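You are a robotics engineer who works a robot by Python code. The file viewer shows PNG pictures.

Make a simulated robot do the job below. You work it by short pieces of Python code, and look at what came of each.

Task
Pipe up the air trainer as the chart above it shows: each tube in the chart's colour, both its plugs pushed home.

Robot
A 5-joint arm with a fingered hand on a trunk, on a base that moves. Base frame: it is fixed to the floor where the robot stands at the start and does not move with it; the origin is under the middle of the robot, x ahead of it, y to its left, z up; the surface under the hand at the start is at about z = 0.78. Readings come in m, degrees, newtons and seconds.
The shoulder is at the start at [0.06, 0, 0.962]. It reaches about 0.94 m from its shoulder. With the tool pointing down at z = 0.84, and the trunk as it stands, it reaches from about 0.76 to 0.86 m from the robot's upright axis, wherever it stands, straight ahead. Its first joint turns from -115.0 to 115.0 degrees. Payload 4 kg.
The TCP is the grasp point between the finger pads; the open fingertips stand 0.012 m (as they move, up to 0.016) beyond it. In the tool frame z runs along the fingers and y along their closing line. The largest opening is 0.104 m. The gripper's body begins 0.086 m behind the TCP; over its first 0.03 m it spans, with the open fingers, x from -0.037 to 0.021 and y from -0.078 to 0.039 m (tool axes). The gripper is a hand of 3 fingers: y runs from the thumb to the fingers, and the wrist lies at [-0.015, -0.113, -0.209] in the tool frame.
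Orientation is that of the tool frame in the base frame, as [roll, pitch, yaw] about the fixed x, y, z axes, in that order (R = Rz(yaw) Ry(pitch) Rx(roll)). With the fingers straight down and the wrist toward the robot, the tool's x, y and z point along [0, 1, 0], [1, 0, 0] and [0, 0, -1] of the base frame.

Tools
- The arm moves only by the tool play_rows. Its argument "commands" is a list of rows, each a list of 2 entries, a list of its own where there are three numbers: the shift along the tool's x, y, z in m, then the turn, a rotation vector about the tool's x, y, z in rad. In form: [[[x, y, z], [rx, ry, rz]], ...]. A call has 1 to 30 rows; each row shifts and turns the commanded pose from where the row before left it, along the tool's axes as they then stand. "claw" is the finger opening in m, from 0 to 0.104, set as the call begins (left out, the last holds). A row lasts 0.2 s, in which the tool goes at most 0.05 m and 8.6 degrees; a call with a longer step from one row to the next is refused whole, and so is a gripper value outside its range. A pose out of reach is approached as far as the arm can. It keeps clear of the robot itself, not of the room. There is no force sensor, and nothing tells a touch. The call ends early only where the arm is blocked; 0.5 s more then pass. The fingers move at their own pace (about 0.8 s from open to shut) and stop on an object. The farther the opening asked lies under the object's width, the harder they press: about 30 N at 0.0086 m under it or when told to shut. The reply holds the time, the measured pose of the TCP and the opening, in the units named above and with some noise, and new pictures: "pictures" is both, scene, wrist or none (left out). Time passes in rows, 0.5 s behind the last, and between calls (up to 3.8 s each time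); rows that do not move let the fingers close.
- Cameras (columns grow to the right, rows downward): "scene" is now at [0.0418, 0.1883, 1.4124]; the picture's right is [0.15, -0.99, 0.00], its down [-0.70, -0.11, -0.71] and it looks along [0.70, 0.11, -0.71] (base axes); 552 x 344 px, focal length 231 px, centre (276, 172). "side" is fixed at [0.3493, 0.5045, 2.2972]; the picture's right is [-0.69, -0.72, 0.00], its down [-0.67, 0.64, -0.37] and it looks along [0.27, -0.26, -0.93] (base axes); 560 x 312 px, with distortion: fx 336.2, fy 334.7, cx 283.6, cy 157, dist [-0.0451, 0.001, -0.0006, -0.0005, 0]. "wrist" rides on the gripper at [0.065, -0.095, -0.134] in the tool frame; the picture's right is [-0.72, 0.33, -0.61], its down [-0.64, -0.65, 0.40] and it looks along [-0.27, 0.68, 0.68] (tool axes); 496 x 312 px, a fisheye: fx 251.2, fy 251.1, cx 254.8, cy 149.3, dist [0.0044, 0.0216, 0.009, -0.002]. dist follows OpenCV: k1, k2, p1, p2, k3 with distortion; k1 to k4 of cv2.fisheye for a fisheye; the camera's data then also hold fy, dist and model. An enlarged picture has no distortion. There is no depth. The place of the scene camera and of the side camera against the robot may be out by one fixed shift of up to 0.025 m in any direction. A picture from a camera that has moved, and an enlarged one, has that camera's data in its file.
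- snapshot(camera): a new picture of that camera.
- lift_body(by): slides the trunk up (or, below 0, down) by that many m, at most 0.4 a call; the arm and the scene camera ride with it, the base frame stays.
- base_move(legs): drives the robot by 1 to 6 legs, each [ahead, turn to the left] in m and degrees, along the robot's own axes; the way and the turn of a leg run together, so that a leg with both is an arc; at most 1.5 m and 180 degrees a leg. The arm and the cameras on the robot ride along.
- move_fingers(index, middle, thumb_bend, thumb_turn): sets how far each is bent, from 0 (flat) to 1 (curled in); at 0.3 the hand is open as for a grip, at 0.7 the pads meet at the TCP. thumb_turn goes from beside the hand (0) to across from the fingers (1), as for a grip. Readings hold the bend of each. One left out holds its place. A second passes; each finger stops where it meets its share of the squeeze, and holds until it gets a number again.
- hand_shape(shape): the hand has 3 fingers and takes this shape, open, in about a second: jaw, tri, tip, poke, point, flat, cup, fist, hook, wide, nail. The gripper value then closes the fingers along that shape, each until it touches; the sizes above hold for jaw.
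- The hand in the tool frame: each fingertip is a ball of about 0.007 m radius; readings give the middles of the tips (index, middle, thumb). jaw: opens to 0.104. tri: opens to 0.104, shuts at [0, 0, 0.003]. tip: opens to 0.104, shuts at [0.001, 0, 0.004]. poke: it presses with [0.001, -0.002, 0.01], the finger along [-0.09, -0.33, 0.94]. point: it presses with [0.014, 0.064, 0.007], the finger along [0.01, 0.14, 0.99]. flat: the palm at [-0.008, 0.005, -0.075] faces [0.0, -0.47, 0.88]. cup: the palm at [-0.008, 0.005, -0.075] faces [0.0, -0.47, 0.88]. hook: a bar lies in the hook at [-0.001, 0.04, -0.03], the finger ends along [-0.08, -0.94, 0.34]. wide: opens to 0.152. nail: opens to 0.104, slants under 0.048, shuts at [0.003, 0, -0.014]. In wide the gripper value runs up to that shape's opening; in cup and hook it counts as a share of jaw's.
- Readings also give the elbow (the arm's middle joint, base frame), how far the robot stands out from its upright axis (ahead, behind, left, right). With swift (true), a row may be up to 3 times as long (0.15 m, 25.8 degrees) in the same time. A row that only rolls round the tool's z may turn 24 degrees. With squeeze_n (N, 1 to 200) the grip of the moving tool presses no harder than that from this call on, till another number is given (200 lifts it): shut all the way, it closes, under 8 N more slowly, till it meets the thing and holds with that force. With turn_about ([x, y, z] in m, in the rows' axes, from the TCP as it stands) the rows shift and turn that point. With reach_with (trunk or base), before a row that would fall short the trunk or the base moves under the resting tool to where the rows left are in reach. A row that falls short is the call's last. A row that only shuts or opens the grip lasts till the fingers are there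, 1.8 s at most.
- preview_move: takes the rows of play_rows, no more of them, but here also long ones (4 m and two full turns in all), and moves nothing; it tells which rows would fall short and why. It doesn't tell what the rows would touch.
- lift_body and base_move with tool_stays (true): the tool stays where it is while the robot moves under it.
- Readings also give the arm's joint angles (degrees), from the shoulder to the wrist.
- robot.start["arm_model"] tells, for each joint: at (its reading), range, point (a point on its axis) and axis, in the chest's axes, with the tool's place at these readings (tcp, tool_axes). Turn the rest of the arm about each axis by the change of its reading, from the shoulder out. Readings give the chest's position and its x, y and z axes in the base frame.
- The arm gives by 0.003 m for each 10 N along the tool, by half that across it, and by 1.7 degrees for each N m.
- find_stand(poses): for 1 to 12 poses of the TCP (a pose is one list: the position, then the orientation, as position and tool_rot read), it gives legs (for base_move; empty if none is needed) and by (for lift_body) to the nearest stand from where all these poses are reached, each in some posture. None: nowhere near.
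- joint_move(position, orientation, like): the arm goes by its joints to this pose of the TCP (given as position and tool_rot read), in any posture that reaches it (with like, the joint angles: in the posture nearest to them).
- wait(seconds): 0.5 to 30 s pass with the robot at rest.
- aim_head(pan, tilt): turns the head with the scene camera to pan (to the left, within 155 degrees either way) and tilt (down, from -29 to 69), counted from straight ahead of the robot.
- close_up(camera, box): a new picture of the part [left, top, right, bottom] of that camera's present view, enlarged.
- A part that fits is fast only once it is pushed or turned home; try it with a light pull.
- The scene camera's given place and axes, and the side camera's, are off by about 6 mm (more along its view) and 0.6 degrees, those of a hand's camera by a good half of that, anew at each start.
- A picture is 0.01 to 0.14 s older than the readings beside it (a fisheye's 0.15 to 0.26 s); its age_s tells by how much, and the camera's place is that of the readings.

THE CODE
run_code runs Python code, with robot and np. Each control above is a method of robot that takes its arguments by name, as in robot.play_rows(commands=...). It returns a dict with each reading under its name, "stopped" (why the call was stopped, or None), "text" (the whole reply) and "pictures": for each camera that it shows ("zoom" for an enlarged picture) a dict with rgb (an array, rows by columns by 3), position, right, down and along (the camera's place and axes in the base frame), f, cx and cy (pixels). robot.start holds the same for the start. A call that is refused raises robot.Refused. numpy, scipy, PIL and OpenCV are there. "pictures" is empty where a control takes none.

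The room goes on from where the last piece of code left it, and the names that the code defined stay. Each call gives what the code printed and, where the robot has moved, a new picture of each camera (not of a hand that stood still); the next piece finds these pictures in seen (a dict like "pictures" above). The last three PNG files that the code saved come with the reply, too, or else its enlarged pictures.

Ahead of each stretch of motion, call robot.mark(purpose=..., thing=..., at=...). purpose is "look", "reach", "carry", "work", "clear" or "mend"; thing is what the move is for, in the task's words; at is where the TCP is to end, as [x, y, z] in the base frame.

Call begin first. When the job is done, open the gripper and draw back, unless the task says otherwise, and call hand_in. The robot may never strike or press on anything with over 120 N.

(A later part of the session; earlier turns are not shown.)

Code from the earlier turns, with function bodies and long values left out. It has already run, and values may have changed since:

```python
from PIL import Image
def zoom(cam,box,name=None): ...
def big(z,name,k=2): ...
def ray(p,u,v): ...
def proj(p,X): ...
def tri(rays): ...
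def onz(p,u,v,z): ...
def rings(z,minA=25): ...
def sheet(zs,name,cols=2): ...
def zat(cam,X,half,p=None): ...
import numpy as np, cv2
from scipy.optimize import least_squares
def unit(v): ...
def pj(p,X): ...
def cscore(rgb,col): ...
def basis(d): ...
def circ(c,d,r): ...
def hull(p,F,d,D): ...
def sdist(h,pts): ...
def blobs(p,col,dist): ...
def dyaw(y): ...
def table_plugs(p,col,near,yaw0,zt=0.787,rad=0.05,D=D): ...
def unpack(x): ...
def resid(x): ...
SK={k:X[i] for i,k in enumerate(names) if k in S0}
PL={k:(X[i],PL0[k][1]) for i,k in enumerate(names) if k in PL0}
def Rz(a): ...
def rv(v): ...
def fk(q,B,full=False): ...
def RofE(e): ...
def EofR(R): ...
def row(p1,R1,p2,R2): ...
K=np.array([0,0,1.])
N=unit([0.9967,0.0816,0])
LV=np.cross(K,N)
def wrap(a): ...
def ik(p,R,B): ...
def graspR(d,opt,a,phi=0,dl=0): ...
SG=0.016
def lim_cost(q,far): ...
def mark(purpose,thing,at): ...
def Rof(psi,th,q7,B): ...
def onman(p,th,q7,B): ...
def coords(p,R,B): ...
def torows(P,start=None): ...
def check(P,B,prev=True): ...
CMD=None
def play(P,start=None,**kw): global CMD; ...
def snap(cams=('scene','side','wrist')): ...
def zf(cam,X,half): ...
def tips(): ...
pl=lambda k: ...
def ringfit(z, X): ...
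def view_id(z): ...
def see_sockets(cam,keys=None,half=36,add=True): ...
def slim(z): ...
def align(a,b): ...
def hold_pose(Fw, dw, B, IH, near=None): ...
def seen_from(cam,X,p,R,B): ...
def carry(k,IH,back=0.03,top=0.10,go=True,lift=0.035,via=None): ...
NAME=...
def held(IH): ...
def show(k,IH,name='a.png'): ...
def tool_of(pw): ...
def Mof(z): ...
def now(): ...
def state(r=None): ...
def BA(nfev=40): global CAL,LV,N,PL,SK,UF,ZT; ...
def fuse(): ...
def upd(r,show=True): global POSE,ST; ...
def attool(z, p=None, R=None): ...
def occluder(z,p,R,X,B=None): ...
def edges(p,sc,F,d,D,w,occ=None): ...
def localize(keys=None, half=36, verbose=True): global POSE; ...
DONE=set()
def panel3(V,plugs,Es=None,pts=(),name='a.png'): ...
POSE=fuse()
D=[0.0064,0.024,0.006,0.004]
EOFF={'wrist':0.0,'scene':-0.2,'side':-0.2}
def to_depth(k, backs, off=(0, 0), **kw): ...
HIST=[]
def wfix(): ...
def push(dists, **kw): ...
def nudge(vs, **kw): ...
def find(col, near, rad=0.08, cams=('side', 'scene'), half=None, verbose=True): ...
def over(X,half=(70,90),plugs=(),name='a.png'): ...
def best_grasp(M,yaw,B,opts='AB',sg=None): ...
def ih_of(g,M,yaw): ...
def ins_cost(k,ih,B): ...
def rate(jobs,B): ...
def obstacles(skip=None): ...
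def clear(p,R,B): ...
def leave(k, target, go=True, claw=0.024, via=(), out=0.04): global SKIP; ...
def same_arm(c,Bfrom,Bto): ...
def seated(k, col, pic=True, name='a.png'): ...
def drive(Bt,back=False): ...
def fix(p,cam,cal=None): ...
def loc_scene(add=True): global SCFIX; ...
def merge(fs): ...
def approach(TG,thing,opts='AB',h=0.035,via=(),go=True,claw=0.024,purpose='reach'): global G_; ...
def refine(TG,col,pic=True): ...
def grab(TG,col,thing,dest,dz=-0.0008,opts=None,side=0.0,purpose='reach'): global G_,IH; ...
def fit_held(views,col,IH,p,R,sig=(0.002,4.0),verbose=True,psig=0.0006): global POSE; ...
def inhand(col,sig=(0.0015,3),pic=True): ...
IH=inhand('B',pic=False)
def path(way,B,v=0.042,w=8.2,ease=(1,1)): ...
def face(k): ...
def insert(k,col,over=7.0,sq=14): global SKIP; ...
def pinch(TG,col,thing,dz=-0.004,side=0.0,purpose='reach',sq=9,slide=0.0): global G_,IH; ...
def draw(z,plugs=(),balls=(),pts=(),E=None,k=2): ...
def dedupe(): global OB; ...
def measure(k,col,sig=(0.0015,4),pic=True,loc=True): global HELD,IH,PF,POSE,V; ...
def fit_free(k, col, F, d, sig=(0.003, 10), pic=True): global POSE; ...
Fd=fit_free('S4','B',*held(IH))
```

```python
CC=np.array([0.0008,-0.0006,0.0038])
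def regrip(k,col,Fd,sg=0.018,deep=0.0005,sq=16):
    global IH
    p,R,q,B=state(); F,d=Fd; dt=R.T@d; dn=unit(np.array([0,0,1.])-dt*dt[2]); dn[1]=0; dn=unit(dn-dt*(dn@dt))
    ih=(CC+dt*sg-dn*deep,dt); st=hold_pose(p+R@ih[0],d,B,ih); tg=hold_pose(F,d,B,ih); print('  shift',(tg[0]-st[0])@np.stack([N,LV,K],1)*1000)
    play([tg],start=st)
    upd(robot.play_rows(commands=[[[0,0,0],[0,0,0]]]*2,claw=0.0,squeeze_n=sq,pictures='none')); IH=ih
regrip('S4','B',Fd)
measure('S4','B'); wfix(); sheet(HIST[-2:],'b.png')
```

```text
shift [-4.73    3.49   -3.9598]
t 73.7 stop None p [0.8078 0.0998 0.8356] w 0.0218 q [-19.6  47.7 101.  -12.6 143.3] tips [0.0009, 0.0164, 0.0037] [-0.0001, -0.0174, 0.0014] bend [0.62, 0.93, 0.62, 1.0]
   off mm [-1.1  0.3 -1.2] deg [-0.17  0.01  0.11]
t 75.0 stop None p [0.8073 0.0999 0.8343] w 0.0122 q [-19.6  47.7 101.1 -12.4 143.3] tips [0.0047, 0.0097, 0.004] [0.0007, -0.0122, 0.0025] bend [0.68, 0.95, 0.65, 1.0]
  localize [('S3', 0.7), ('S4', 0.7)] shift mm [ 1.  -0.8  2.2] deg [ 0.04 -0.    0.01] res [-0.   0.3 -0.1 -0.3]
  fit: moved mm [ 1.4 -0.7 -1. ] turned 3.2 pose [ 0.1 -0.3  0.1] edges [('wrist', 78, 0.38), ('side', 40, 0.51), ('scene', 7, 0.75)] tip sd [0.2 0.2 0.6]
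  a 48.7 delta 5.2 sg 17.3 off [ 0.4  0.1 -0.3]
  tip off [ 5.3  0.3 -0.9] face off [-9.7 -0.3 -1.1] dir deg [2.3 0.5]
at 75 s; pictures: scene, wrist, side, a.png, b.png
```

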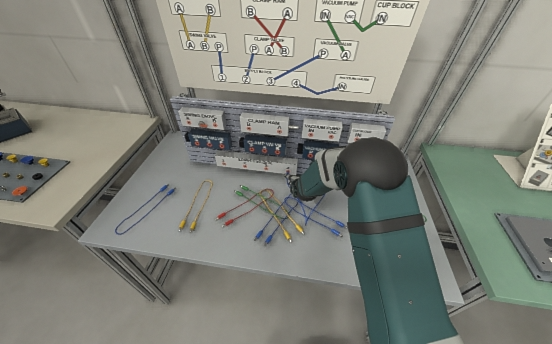

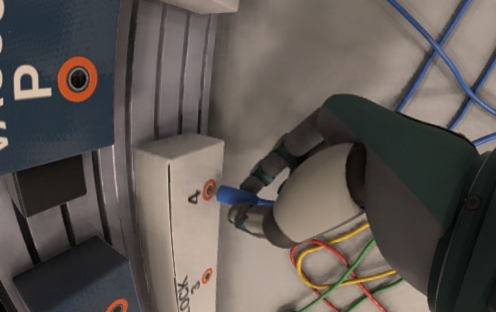

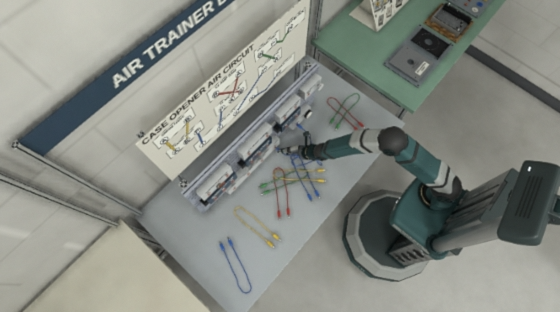

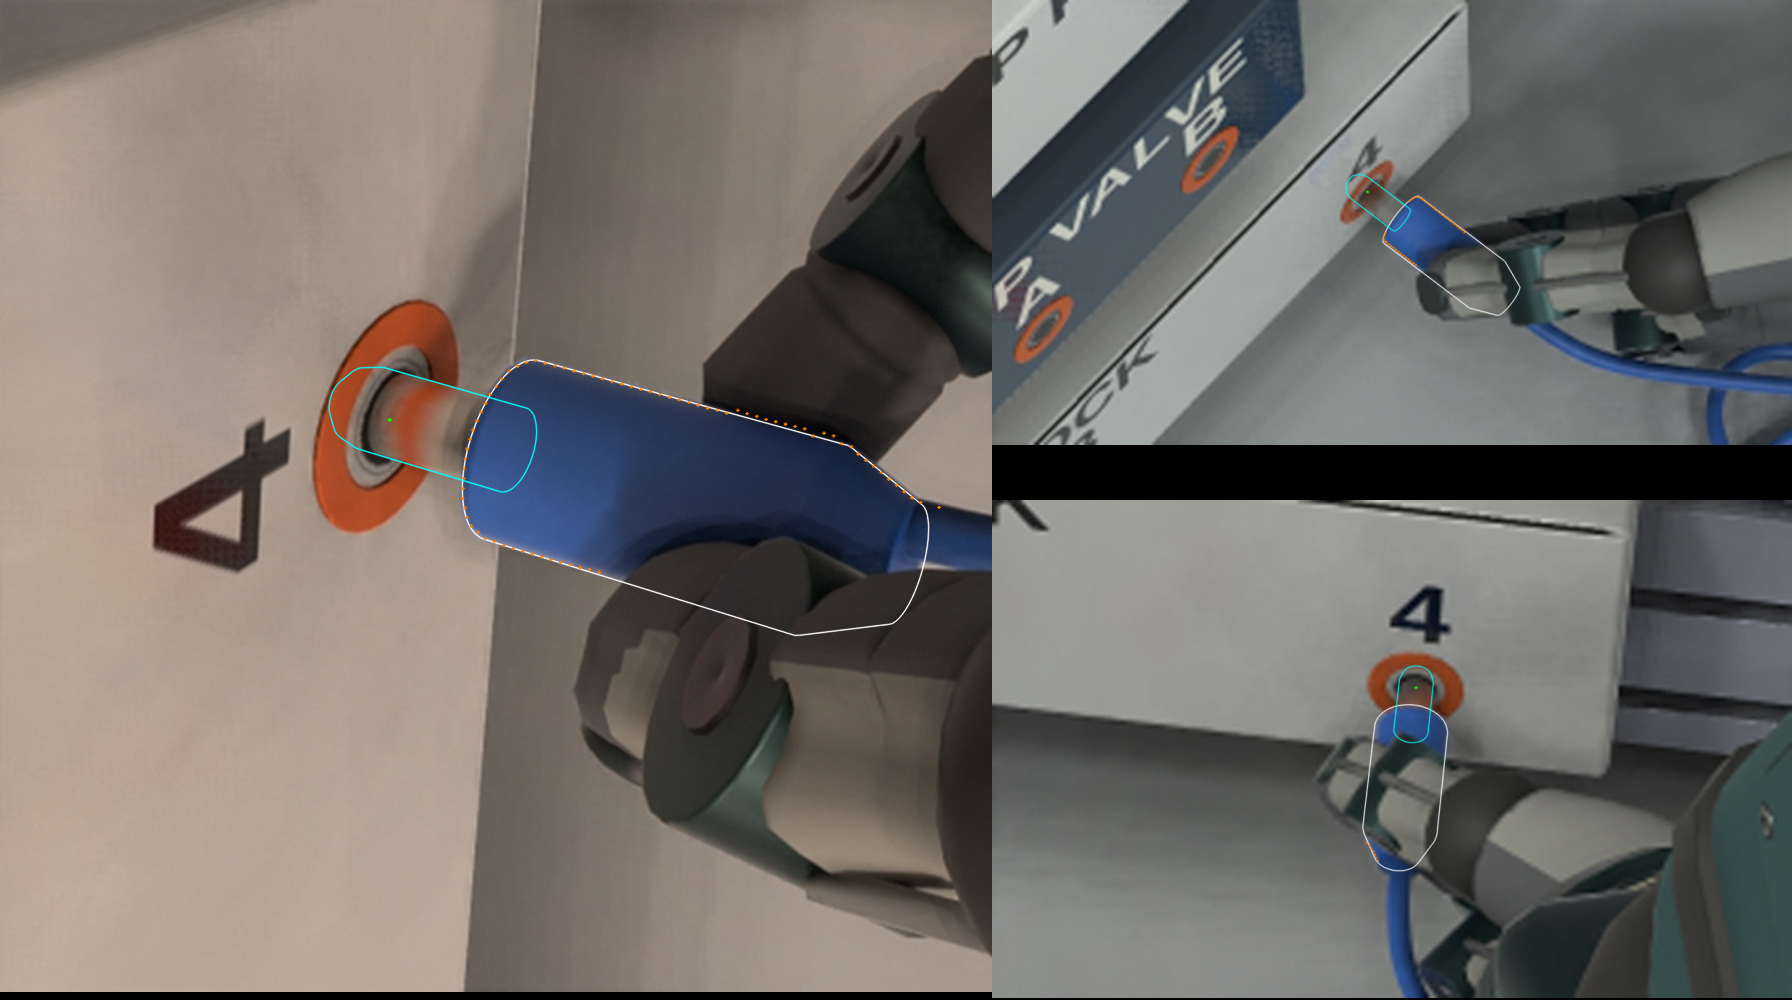

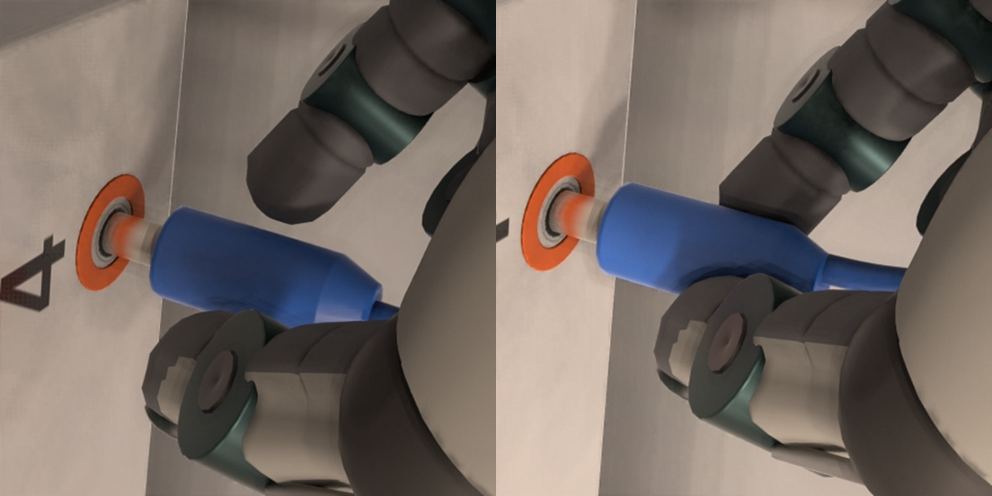

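```python
nudge([[2.6,0,0.4],[2.6,0,0.4],[2.6,0,0],[2.6,0,0],[2.6,0,0],[2.2,0,0]])
measure('S4','B',sig=(0.003,4)); wfix(); sheet(HIST[-2:],'b.png')
```

```text
t 76.6 stop None p [0.8174 0.1006 0.8352] w 0.0114 q [-19.2  48.7  98.5 -10.8 143. ] tips [0.0011, 0.0081, 0.0031] [0.0007, -0.0122, 0.0025] bend [0.7, 1.0, 0.65, 1.0]
   off mm [-6.2  0.6 -2.1] deg [ 0.3   0.01 -0.16]
  localize [('S3', 0.7), ('S4', 0.7)] shift mm [ 0.9 -1.3  1.1] deg [ 0.05 -0.   -0.01] res [-0.1  0.3  0.  -0.3]
  fit: moved mm [-3.6 -1.2 -2.3] turned 0.9 pose [ 0.1 -0.1  0.2] edges [('wrist', 70, 0.55), ('side', 28, 0.53), ('scene', 22, 0.38)] tip sd [0.3 0.2 0.4]
  a 47.8 delta 5.6 sg 14.7 off [ 0.3 -0.1 -0.3]
  tip off [11.   0.5 -0.8] face off [-4.   0.2 -0.9] dir deg [1.2 0.5]
at 77 s; pictures: scene, wrist, side, a.png, b.png
```

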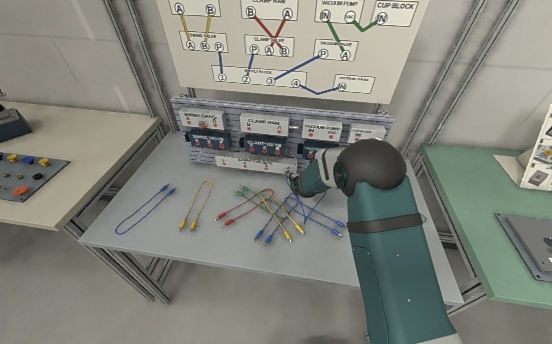

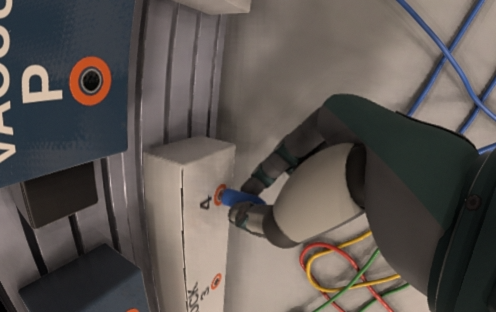

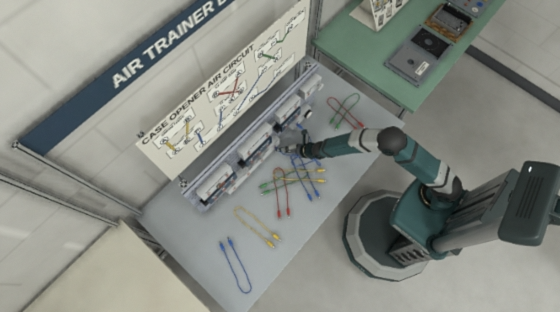

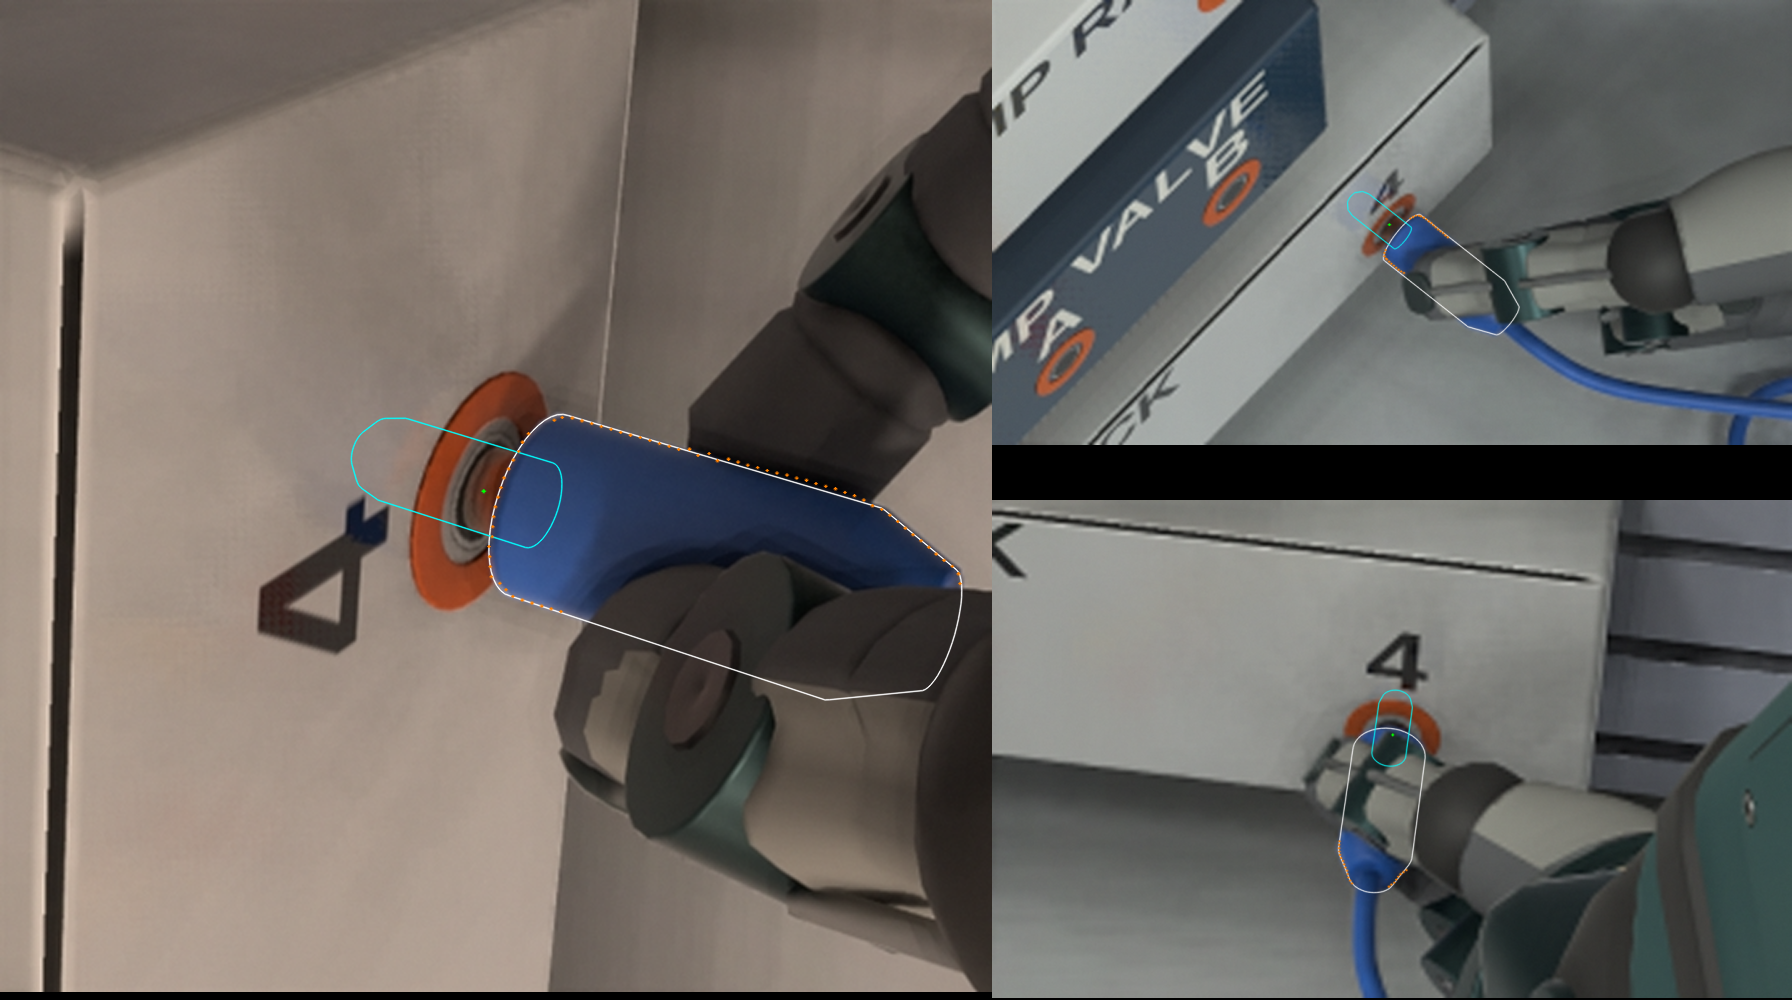

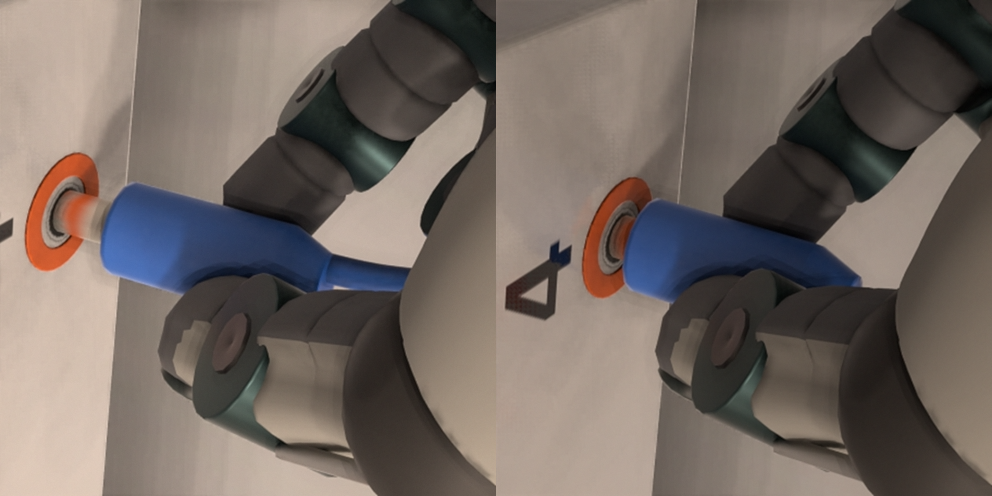

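```python
nudge([[2.5,0,0.3],[2.5,0,0.3]])
measure('S4','B',sig=(0.003,4)); wfix(); sheet(HIST[-2:],'b.png')
```

```text
t 77.4 stop None p [0.822  0.1007 0.8358] w 0.0114 q [-19.   49.1  97.4 -10.  142.7] tips [0.0015, 0.0086, 0.0023] [0.0003, -0.0109, 0.0019] bend [0.7, 1.0, 0.65, 1.0]
   off mm [-1.4  1.2 -1.4] deg [0.08 0.01 0.07]
  localize [('S3', 0.7), ('S4', 2.0)] shift mm [ 0.7 -0.9  0.6] deg [ 0.06  0.   -0.02] res [-0.2  0.2  0.3 -0.7]
  fit: moved mm [-0.3 -0.1 -0.3] turned 0.1 pose [ 0.1 -0.4  0.2] edges [('wrist', 67, 0.52), ('side', 29, 0.35), ('scene', 22, 0.44)] tip sd [0.2 0.2 0.5]
  a 47.7 delta 5.6 sg 14.7 off [-0.  -1.1  0.2]
  tip off [14.9  0.5 -0.7] face off [-0.1  0.2 -0.8] dir deg [1.1 0.6]
at 77 s; pictures: scene, wrist, side, a.png, b.png
```

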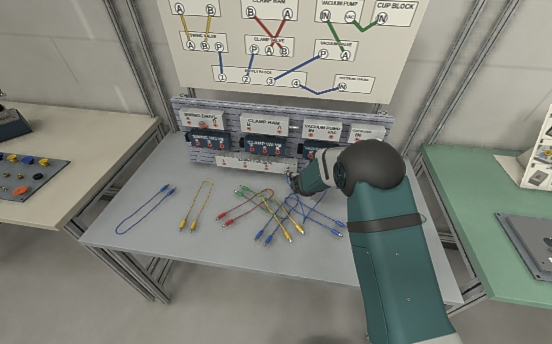

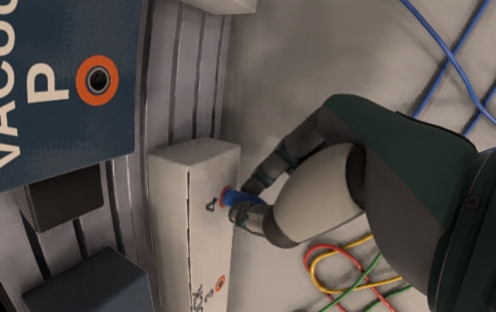

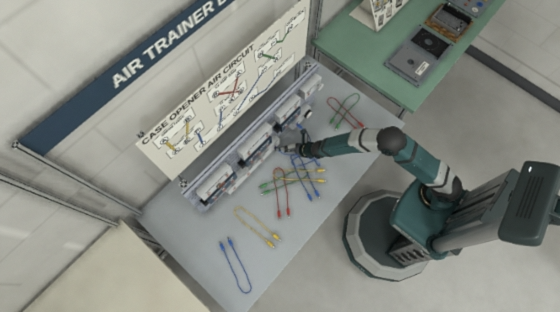

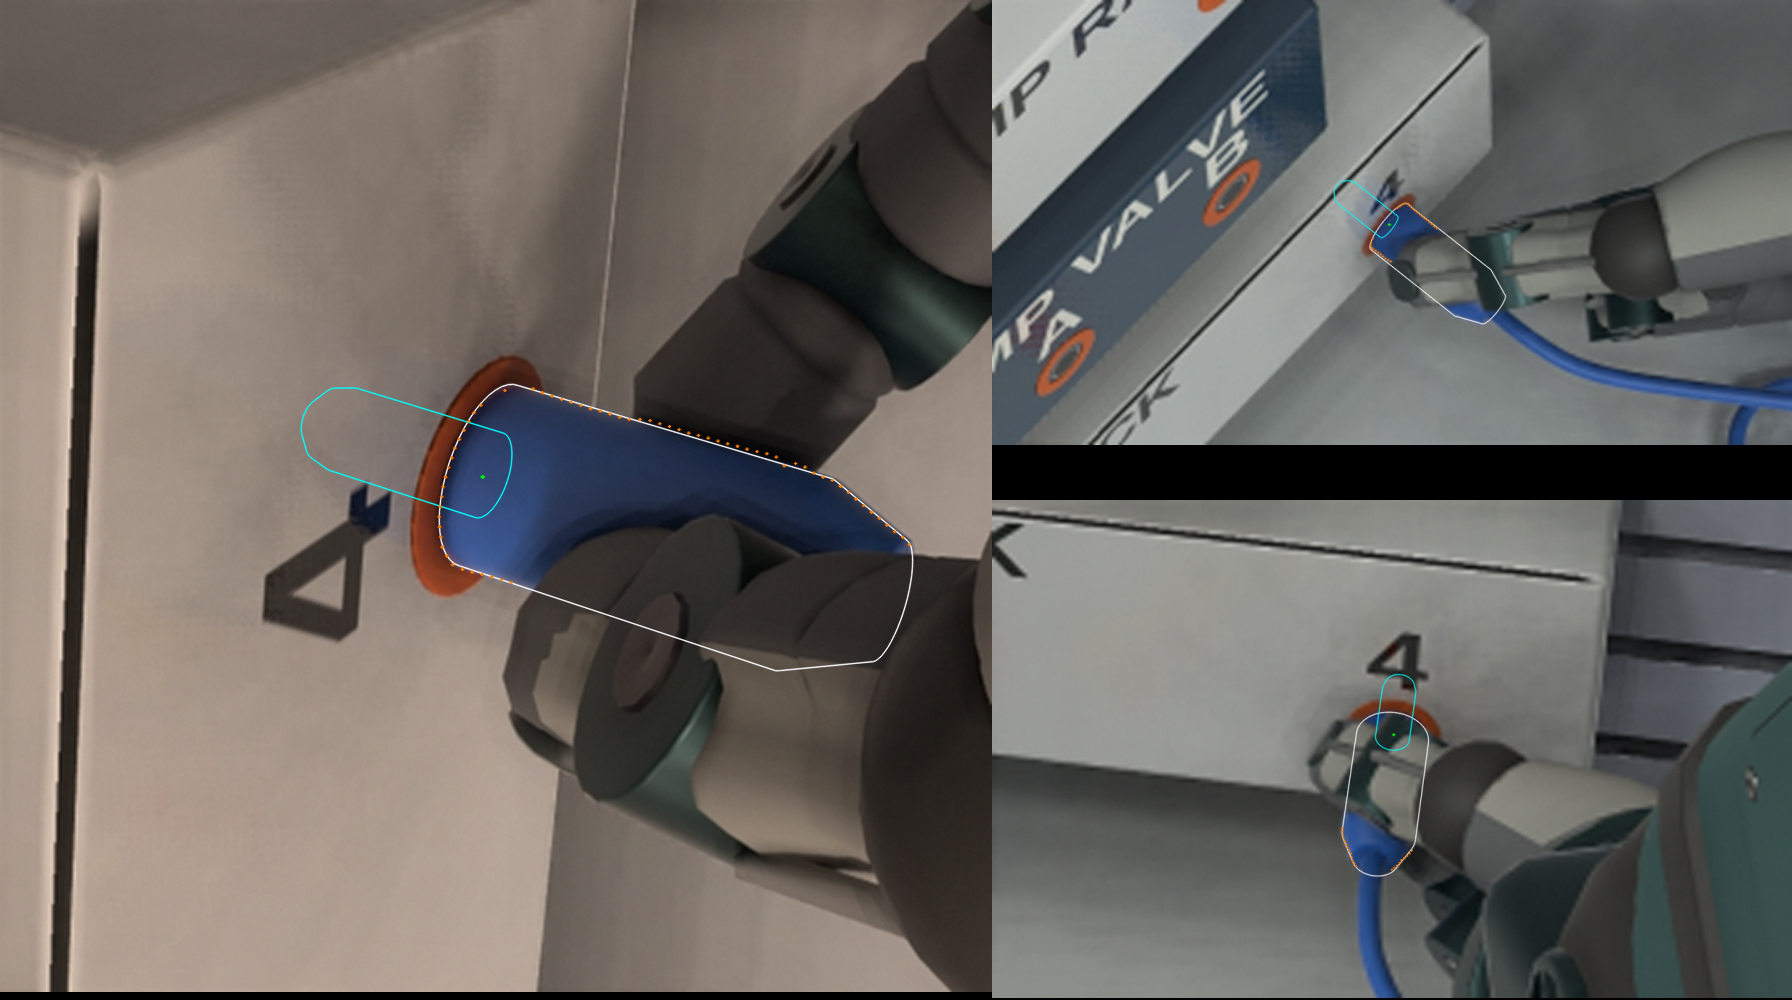

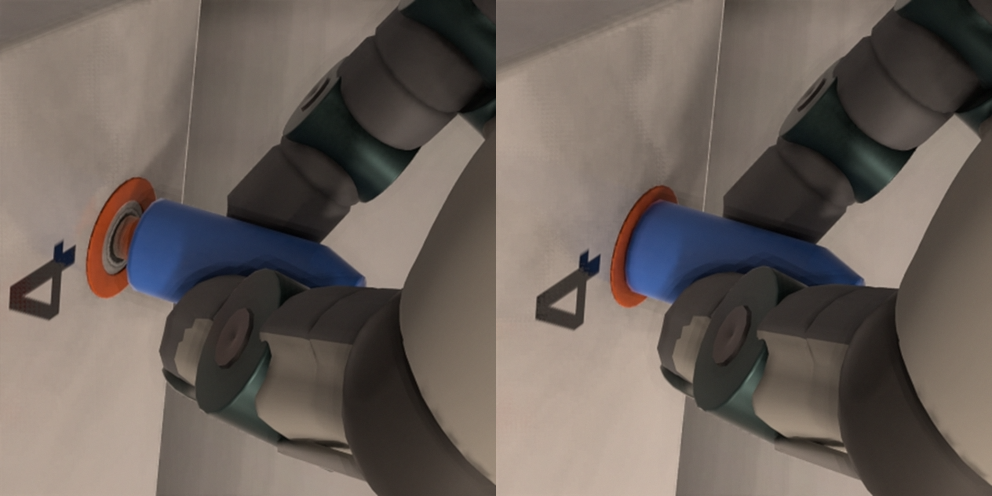

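```python
nudge([[2.2,0,0]])
measure('S4','B',sig=(0.003,4),pic=False); wfix()
nudge([[-4.5,0,0],[-4.5,0,0],[-3.5,0,0]])
measure('S4','B',sig=(0.003,4)); wfix(); sheet(HIST[-3:],'b.png',3)
```

```text
t 77.8 stop None p [0.8233 0.1006 0.8358] w 0.0114 q [-19.   49.2  97.2  -9.9 142.7] tips [0.001, 0.0075, 0.0031] [0.0003, -0.0116, 0.0022] bend [0.7, 1.0, 0.65, 1.0]
   off mm [-1.6  1.  -0.8] deg [0.16 0.01 0.  ]
  localize [('VVP', 0.7), ('S3', 0.7), ('S4', 2.0)] shift mm [-0.3 -1.2  1.3] deg [0.02 0.01 0.03] res [-0.  -0.1  0.1  0.1  0.1 -0.1]
  fit: moved mm [-0.4 -0.  -0.2] turned 0.7 pose [ 0.  -0.   0.1] edges [('wrist', 67, 0.49), ('side', 28, 0.47), ('scene', 25, 0.32)] tip sd [0.2 0.2 0.4]
  a 48.0 delta 6.3 sg 14.1 off [ 0.2 -0.2 -0.2]
  tip off [14.9  0.4 -0.7] face off [-0.1  0.2 -0.6] dir deg [ 1.1 -0.2]
t 78.8 stop None p [0.8203 0.1019 0.8363] w 0.0114 q [-19.3  48.6  98.4 -10.9 143. ] tips [0.0009, 0.0089, 0.0024] [0.0032, -0.0111, 0.0025] bend [0.69, 1.0, 0.65, 1.0]
   off mm [ 9.6  3.5 -0.8] deg [ 0.15 -0.3   0.02]
  localize [('S3', 0.7), ('S4', 2.0)] shift mm [ 0.7 -1.1  1. ] deg [ 0.04 -0.    0.01] res [-0.1  0.3 -0.1 -1. ]
  fit: moved mm [2.1 0.  0.5] turned 2.7 pose [-0.1 -0.2  0.2] edges [('wrist', 63, 0.56), ('side', 38, 0.43), ('scene', 23, 0.47)] tip sd [0.2 0.2 0.5]
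  a 48.3 delta 9.0 sg 15.0 off [ 0.3 -1.1 -0.1]
  tip off [14.6  0.4 -0.7] face off [-0.4  0.3 -0.1] dir deg [ 0.1 -2.3]
at 79 s; pictures: scene, wrist, side, a.png, b.png
```

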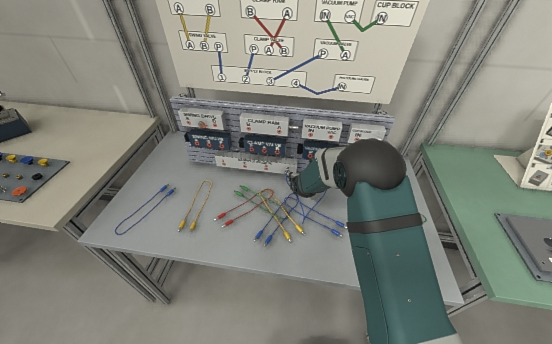

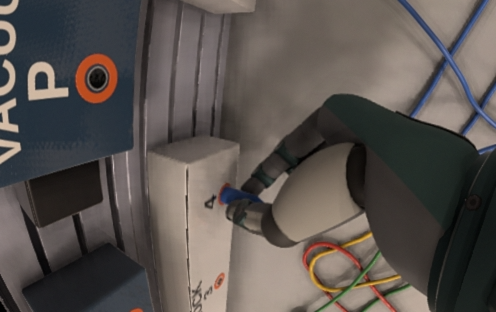

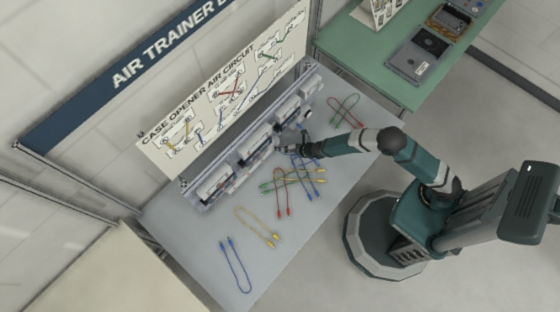

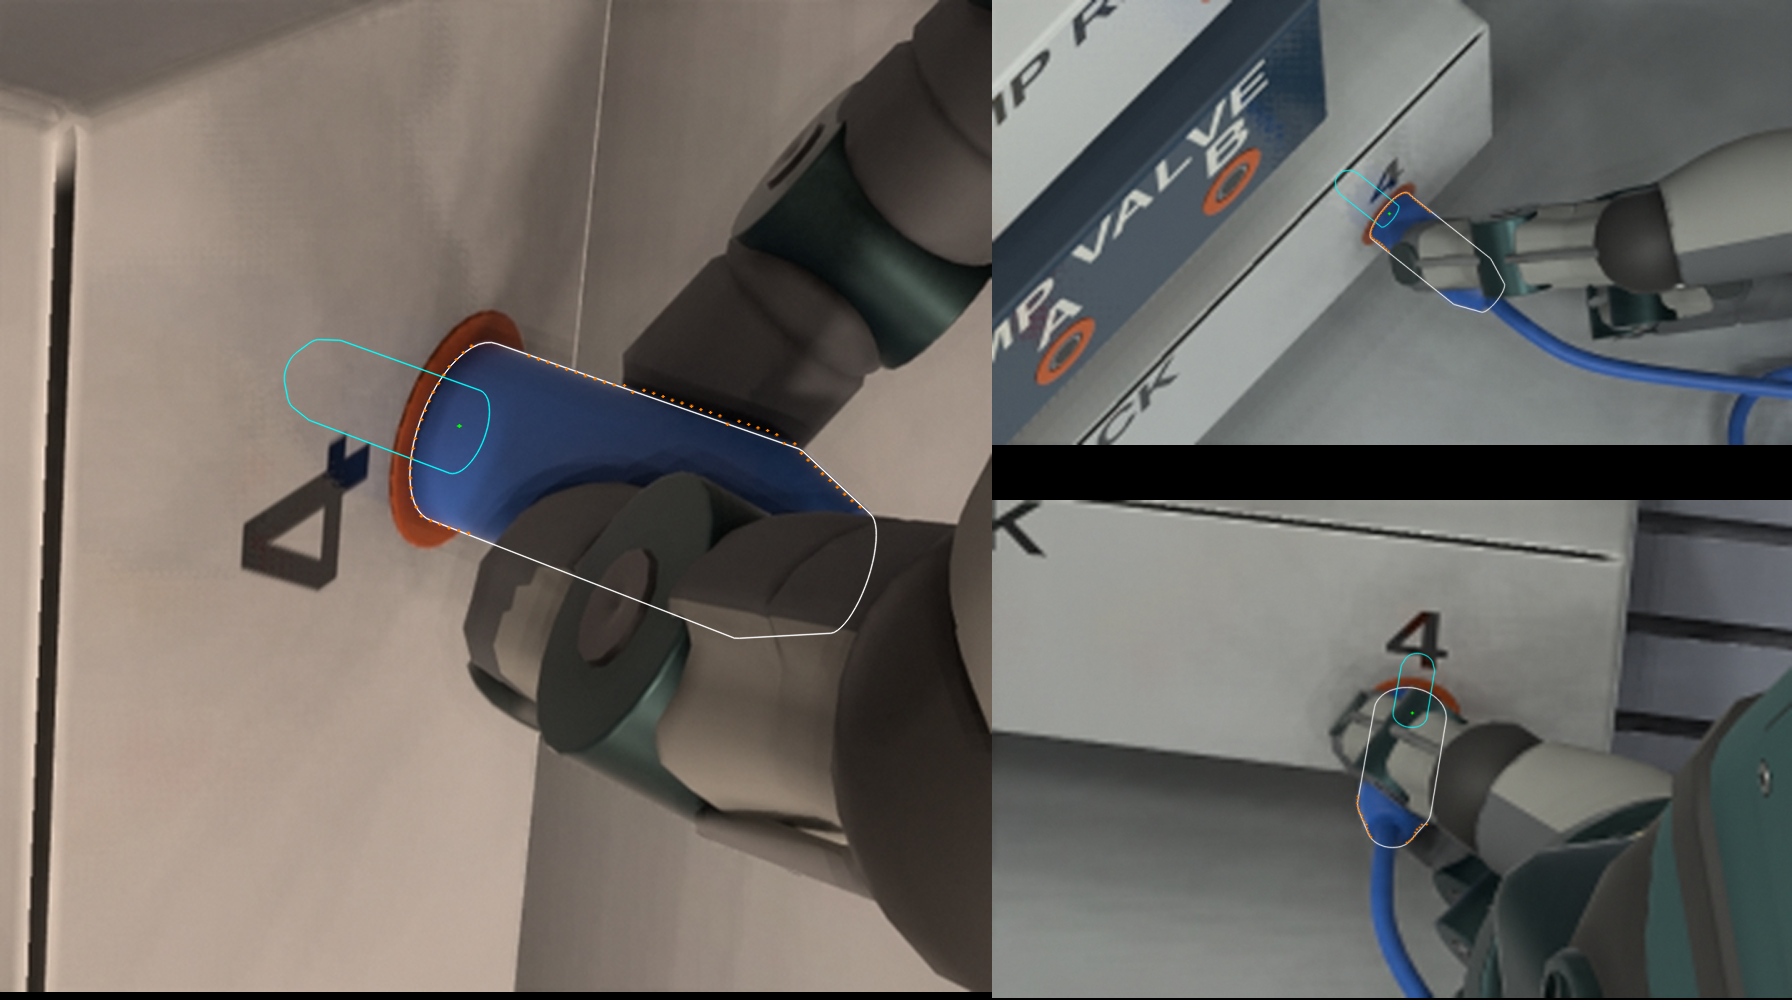

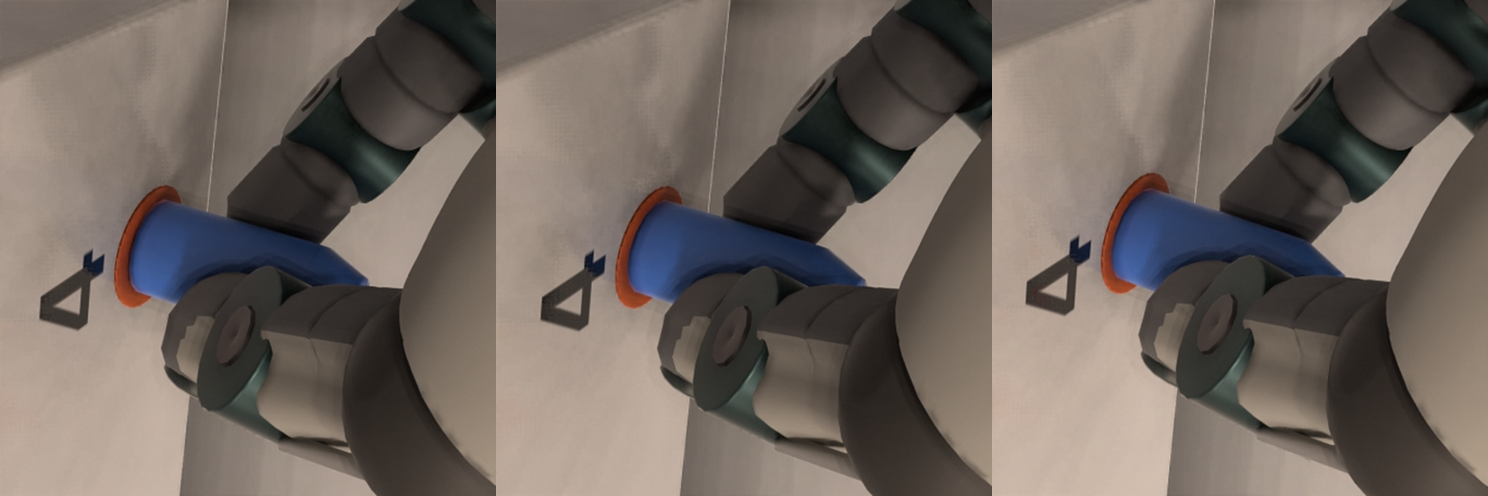

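```python
DONE.add('S4')
def depart(k,TG,thing,opts='AB',h=0.025,top=0.93,go=True,out=0.045,via=None,claw=0.024):
    global G_
    p,R,q,B=state(); G_=best_grasp(*TG,B,opts); print('  grasp',G_[1],round(G_[0],1),G_[2].round(1),np.degrees(G_[5]).round(0),np.round(clear(G_[3],G_[4],B)[:2],3))
    cg=coords(G_[3],G_[4],B); c0=coords(p,R,B); u=unit(-R[:,2]-0.3*N); c1=c0+np.r_[u*out,0,0]
    m1=c1*0.7+cg*0.3; m1[2]=max(top,c1[2]+0.02); m1[3:]=c0[3:]*.8+cg[3:]*.2
    m2=cg+[0,0,0.075,0,0]; m2[:2]=cg[:2]*.92+c1[:2]*.08; m2[3:]=cg[3:]*.93+c0[3:]*.07
    P=leave(k,cg+[0,0,h,0,0],go=False,via=[m1,m2] if via is None else via,out=out)
    if go and check(P,B,prev=True):
        mark('clear','plug in socket '+NAME[k],c1[:3]); n=4
        rows=torows(P,P[0]); global CMD
        upd(robot.play_rows(commands=rows[:n],claw=claw,squeeze_n=9,pictures='none'),show=False)
        mark('reach',thing,G_[3]); play(P[n:],start=P[n-1])
    return P
snap(); fs=find('B',PL['B2a'][0],0.015); TG=merge(fs)
P=depart('S4',TG,'plug of a blue tube',go=False)
p,R,q,B=state()
for p_,R_ in P: print(p_,np.degrees(clear(p_,R_,B)[2]).round(0),np.round(clear(p_,R_,B)[:2],3))
```

```text
found B side [0.5643 0.1457 0.788 ] yaw 161.1 good edges 101
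  found B scene [0.5642 0.1452 0.788 ] yaw 160.9 good edges 100
  grasp A 0.4 [31.2  0.3  3.5] [-35.  71.  52. 104. 135.] [0.008 0.087]
rows 17 min table 0.022 panel 0.015 far 0.000 qmin [-35.  27.  53. -15. 135.] qmax [-19.  68. 112. 106. 143.]
every row is in reach
[0.8209 0.1006 0.8375] [-19.  48.  99. -11. 143.] [0.022 0.003]
[0.8081 0.088  0.8391] [-19.  46. 103. -13. 143.] [0.024 0.004]
[0.7788 0.0746 0.8506] [-19.  42. 110. -15. 143.] [0.036 0.022]
[0.7557 0.0803 0.8821] [-20.  35. 112.  -6. 142.] [0.071 0.036]
[0.7365 0.0885 0.9151] [-21.  29. 111.   8. 142.] [0.111 0.069]
[0.7171 0.096  0.93  ] [-23.  27. 107.  21. 141.] [0.128 0.092]
[0.6983 0.102  0.9289] [-24.  27. 104.  32. 141.] [0.129 0.107]
[0.6818 0.1073 0.9263] [-25.  29.  99.  42. 140.] [0.129 0.101]
[0.6668 0.1121 0.9223] [-26.  31.  94.  52. 139.] [0.128 0.093]
[0.6527 0.1166 0.9171] [-28.  35.  89.  62. 139.] [0.125 0.086]
[0.639  0.1209 0.9104] [-29.  39.  83.  71. 138.] [0.121 0.079]
[0.6255 0.1252 0.9021] [-30.  43.  77.  80. 137.] [0.115 0.074]
[0.6115 0.1297 0.8916] [-31.  49.  71.  89. 137.] [0.107 0.072]
[0.5964 0.1345 0.8783] [-32.  54.  64.  97. 136.] [0.096 0.073]
[0.5791 0.14   0.8566] [-34.  61.  58. 104. 135.] [0.076 0.079]
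[0.5707 0.1426 0.8296] [-35.  66.  55. 105. 135.] [0.047 0.084]
[0.5668 0.1439 0.8161] [-35.  68.  53. 106. 135.] [0.033 0.087]
at 79 s; pictures: scene, wrist, side, 718_zoom.png, 719_zoom.png
```

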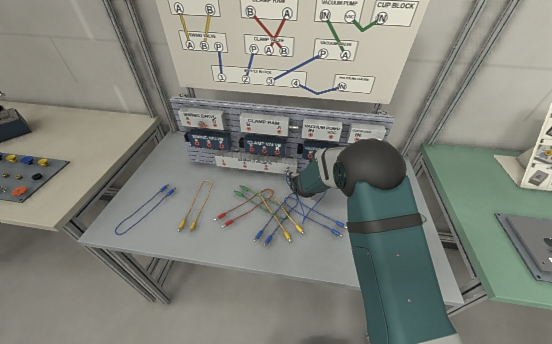

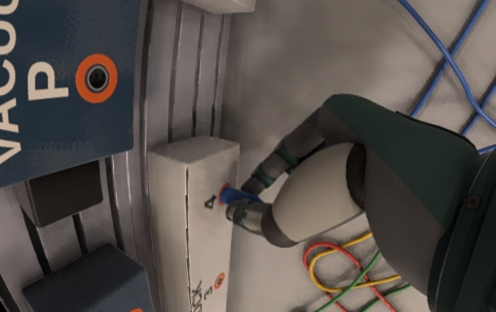

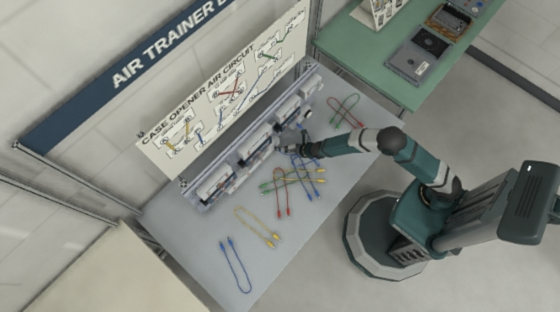

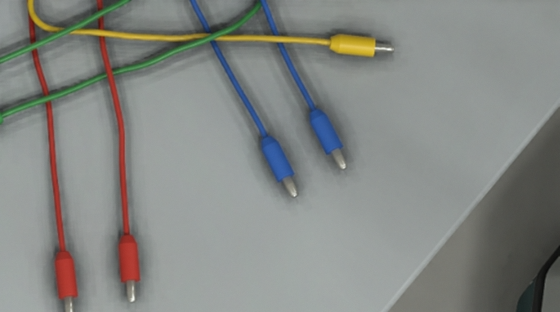

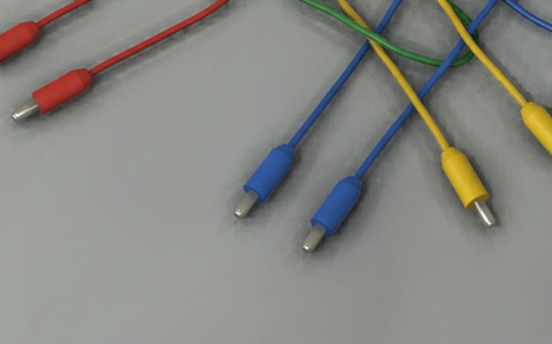

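```python
P=depart('S4',TG,'plug of a blue tube')
seated('S4','B',pic=False)
TG2=refine(TG,'B'); Image.open('a.png').save('b.png')
pinch(TG2,'B','plug of a blue tube')
```

```text
grasp A 0.4 [31.2  0.3  3.5] [-35.  71.  52. 104. 135.] [0.008 0.087]
rows 17 min table 0.022 panel 0.015 far 0.000 qmin [-35.  27.  53. -15. 135.] qmax [-19.  68. 112. 106. 143.]
every row is in reach
rows 17 min table 0.022 panel 0.003 far 0.000 qmin [-35.  27.  53. -15. 135.] qmax [-19.  68. 112. 106. 143.]
every row is in reach
t 83.9 stop None p [0.5637 0.143  0.8158] w 0.0232 q [-35.4  67.5  54.2 105.3 135.1] tips [-0.0005, 0.0183, 0.0046] [-0.0002, -0.0198, 0.0028] bend [0.6, 0.93, 0.61, 1.0]
   off mm [-3.  -0.9 -0.3] deg [ 0.02 -0.09  0.14]
  seated S4 [('side', [0.3, 0.5], 74), ('scene', [0.0, 0.0], 0)]
  refine mm [ 0.9  0.5 -1.1] deg 0.6 edges 110 res 0.39
rows 4 min table 0.003 panel 0.085 far 0.000 qmin [-35.  68.  51. 104. 135.] qmax [-35.  72.  54. 105. 135.]
every row is in reach
t 84.9 stop None p [0.5674 0.1445 0.7914] w 0.0237 q [-35.1  72.1  49.6 105.8 134.7] tips [-0.0011, 0.0201, 0.0043] [-0.001, -0.019, 0.0032] bend [0.59, 0.93, 0.6, 1.0]
   off mm [-0.4  0.2  5.5] deg [-0.12  0.27  0.03]
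t 86.0 stop None p [0.566  0.1449 0.7925] w 0.0 q [-35.3  72.3  49.2 106.6 135.1] tips [0.0005, 0.0138, 0.006] [0.0001, -0.0102, 0.0031] bend [0.6, 0.93, 0.69, 1.0]
  tips z [0.7874 0.7896] plug z 0.7868541151693108
  fit: moved mm [-1.5 -0.   0.5] turned 0.4 pose [ 0.3 -1.3  0.2] edges [('wrist', 43, 0.5), ('side', 65, 0.53), ('scene', 68, 0.63)] tip sd [0.2 0.2 0.3]
  a 32.1 delta -3.0 sg 15.5 off [0.6 0.  1. ]
at 86 s; pictures: scene, wrist, side, b.png, a.png
```

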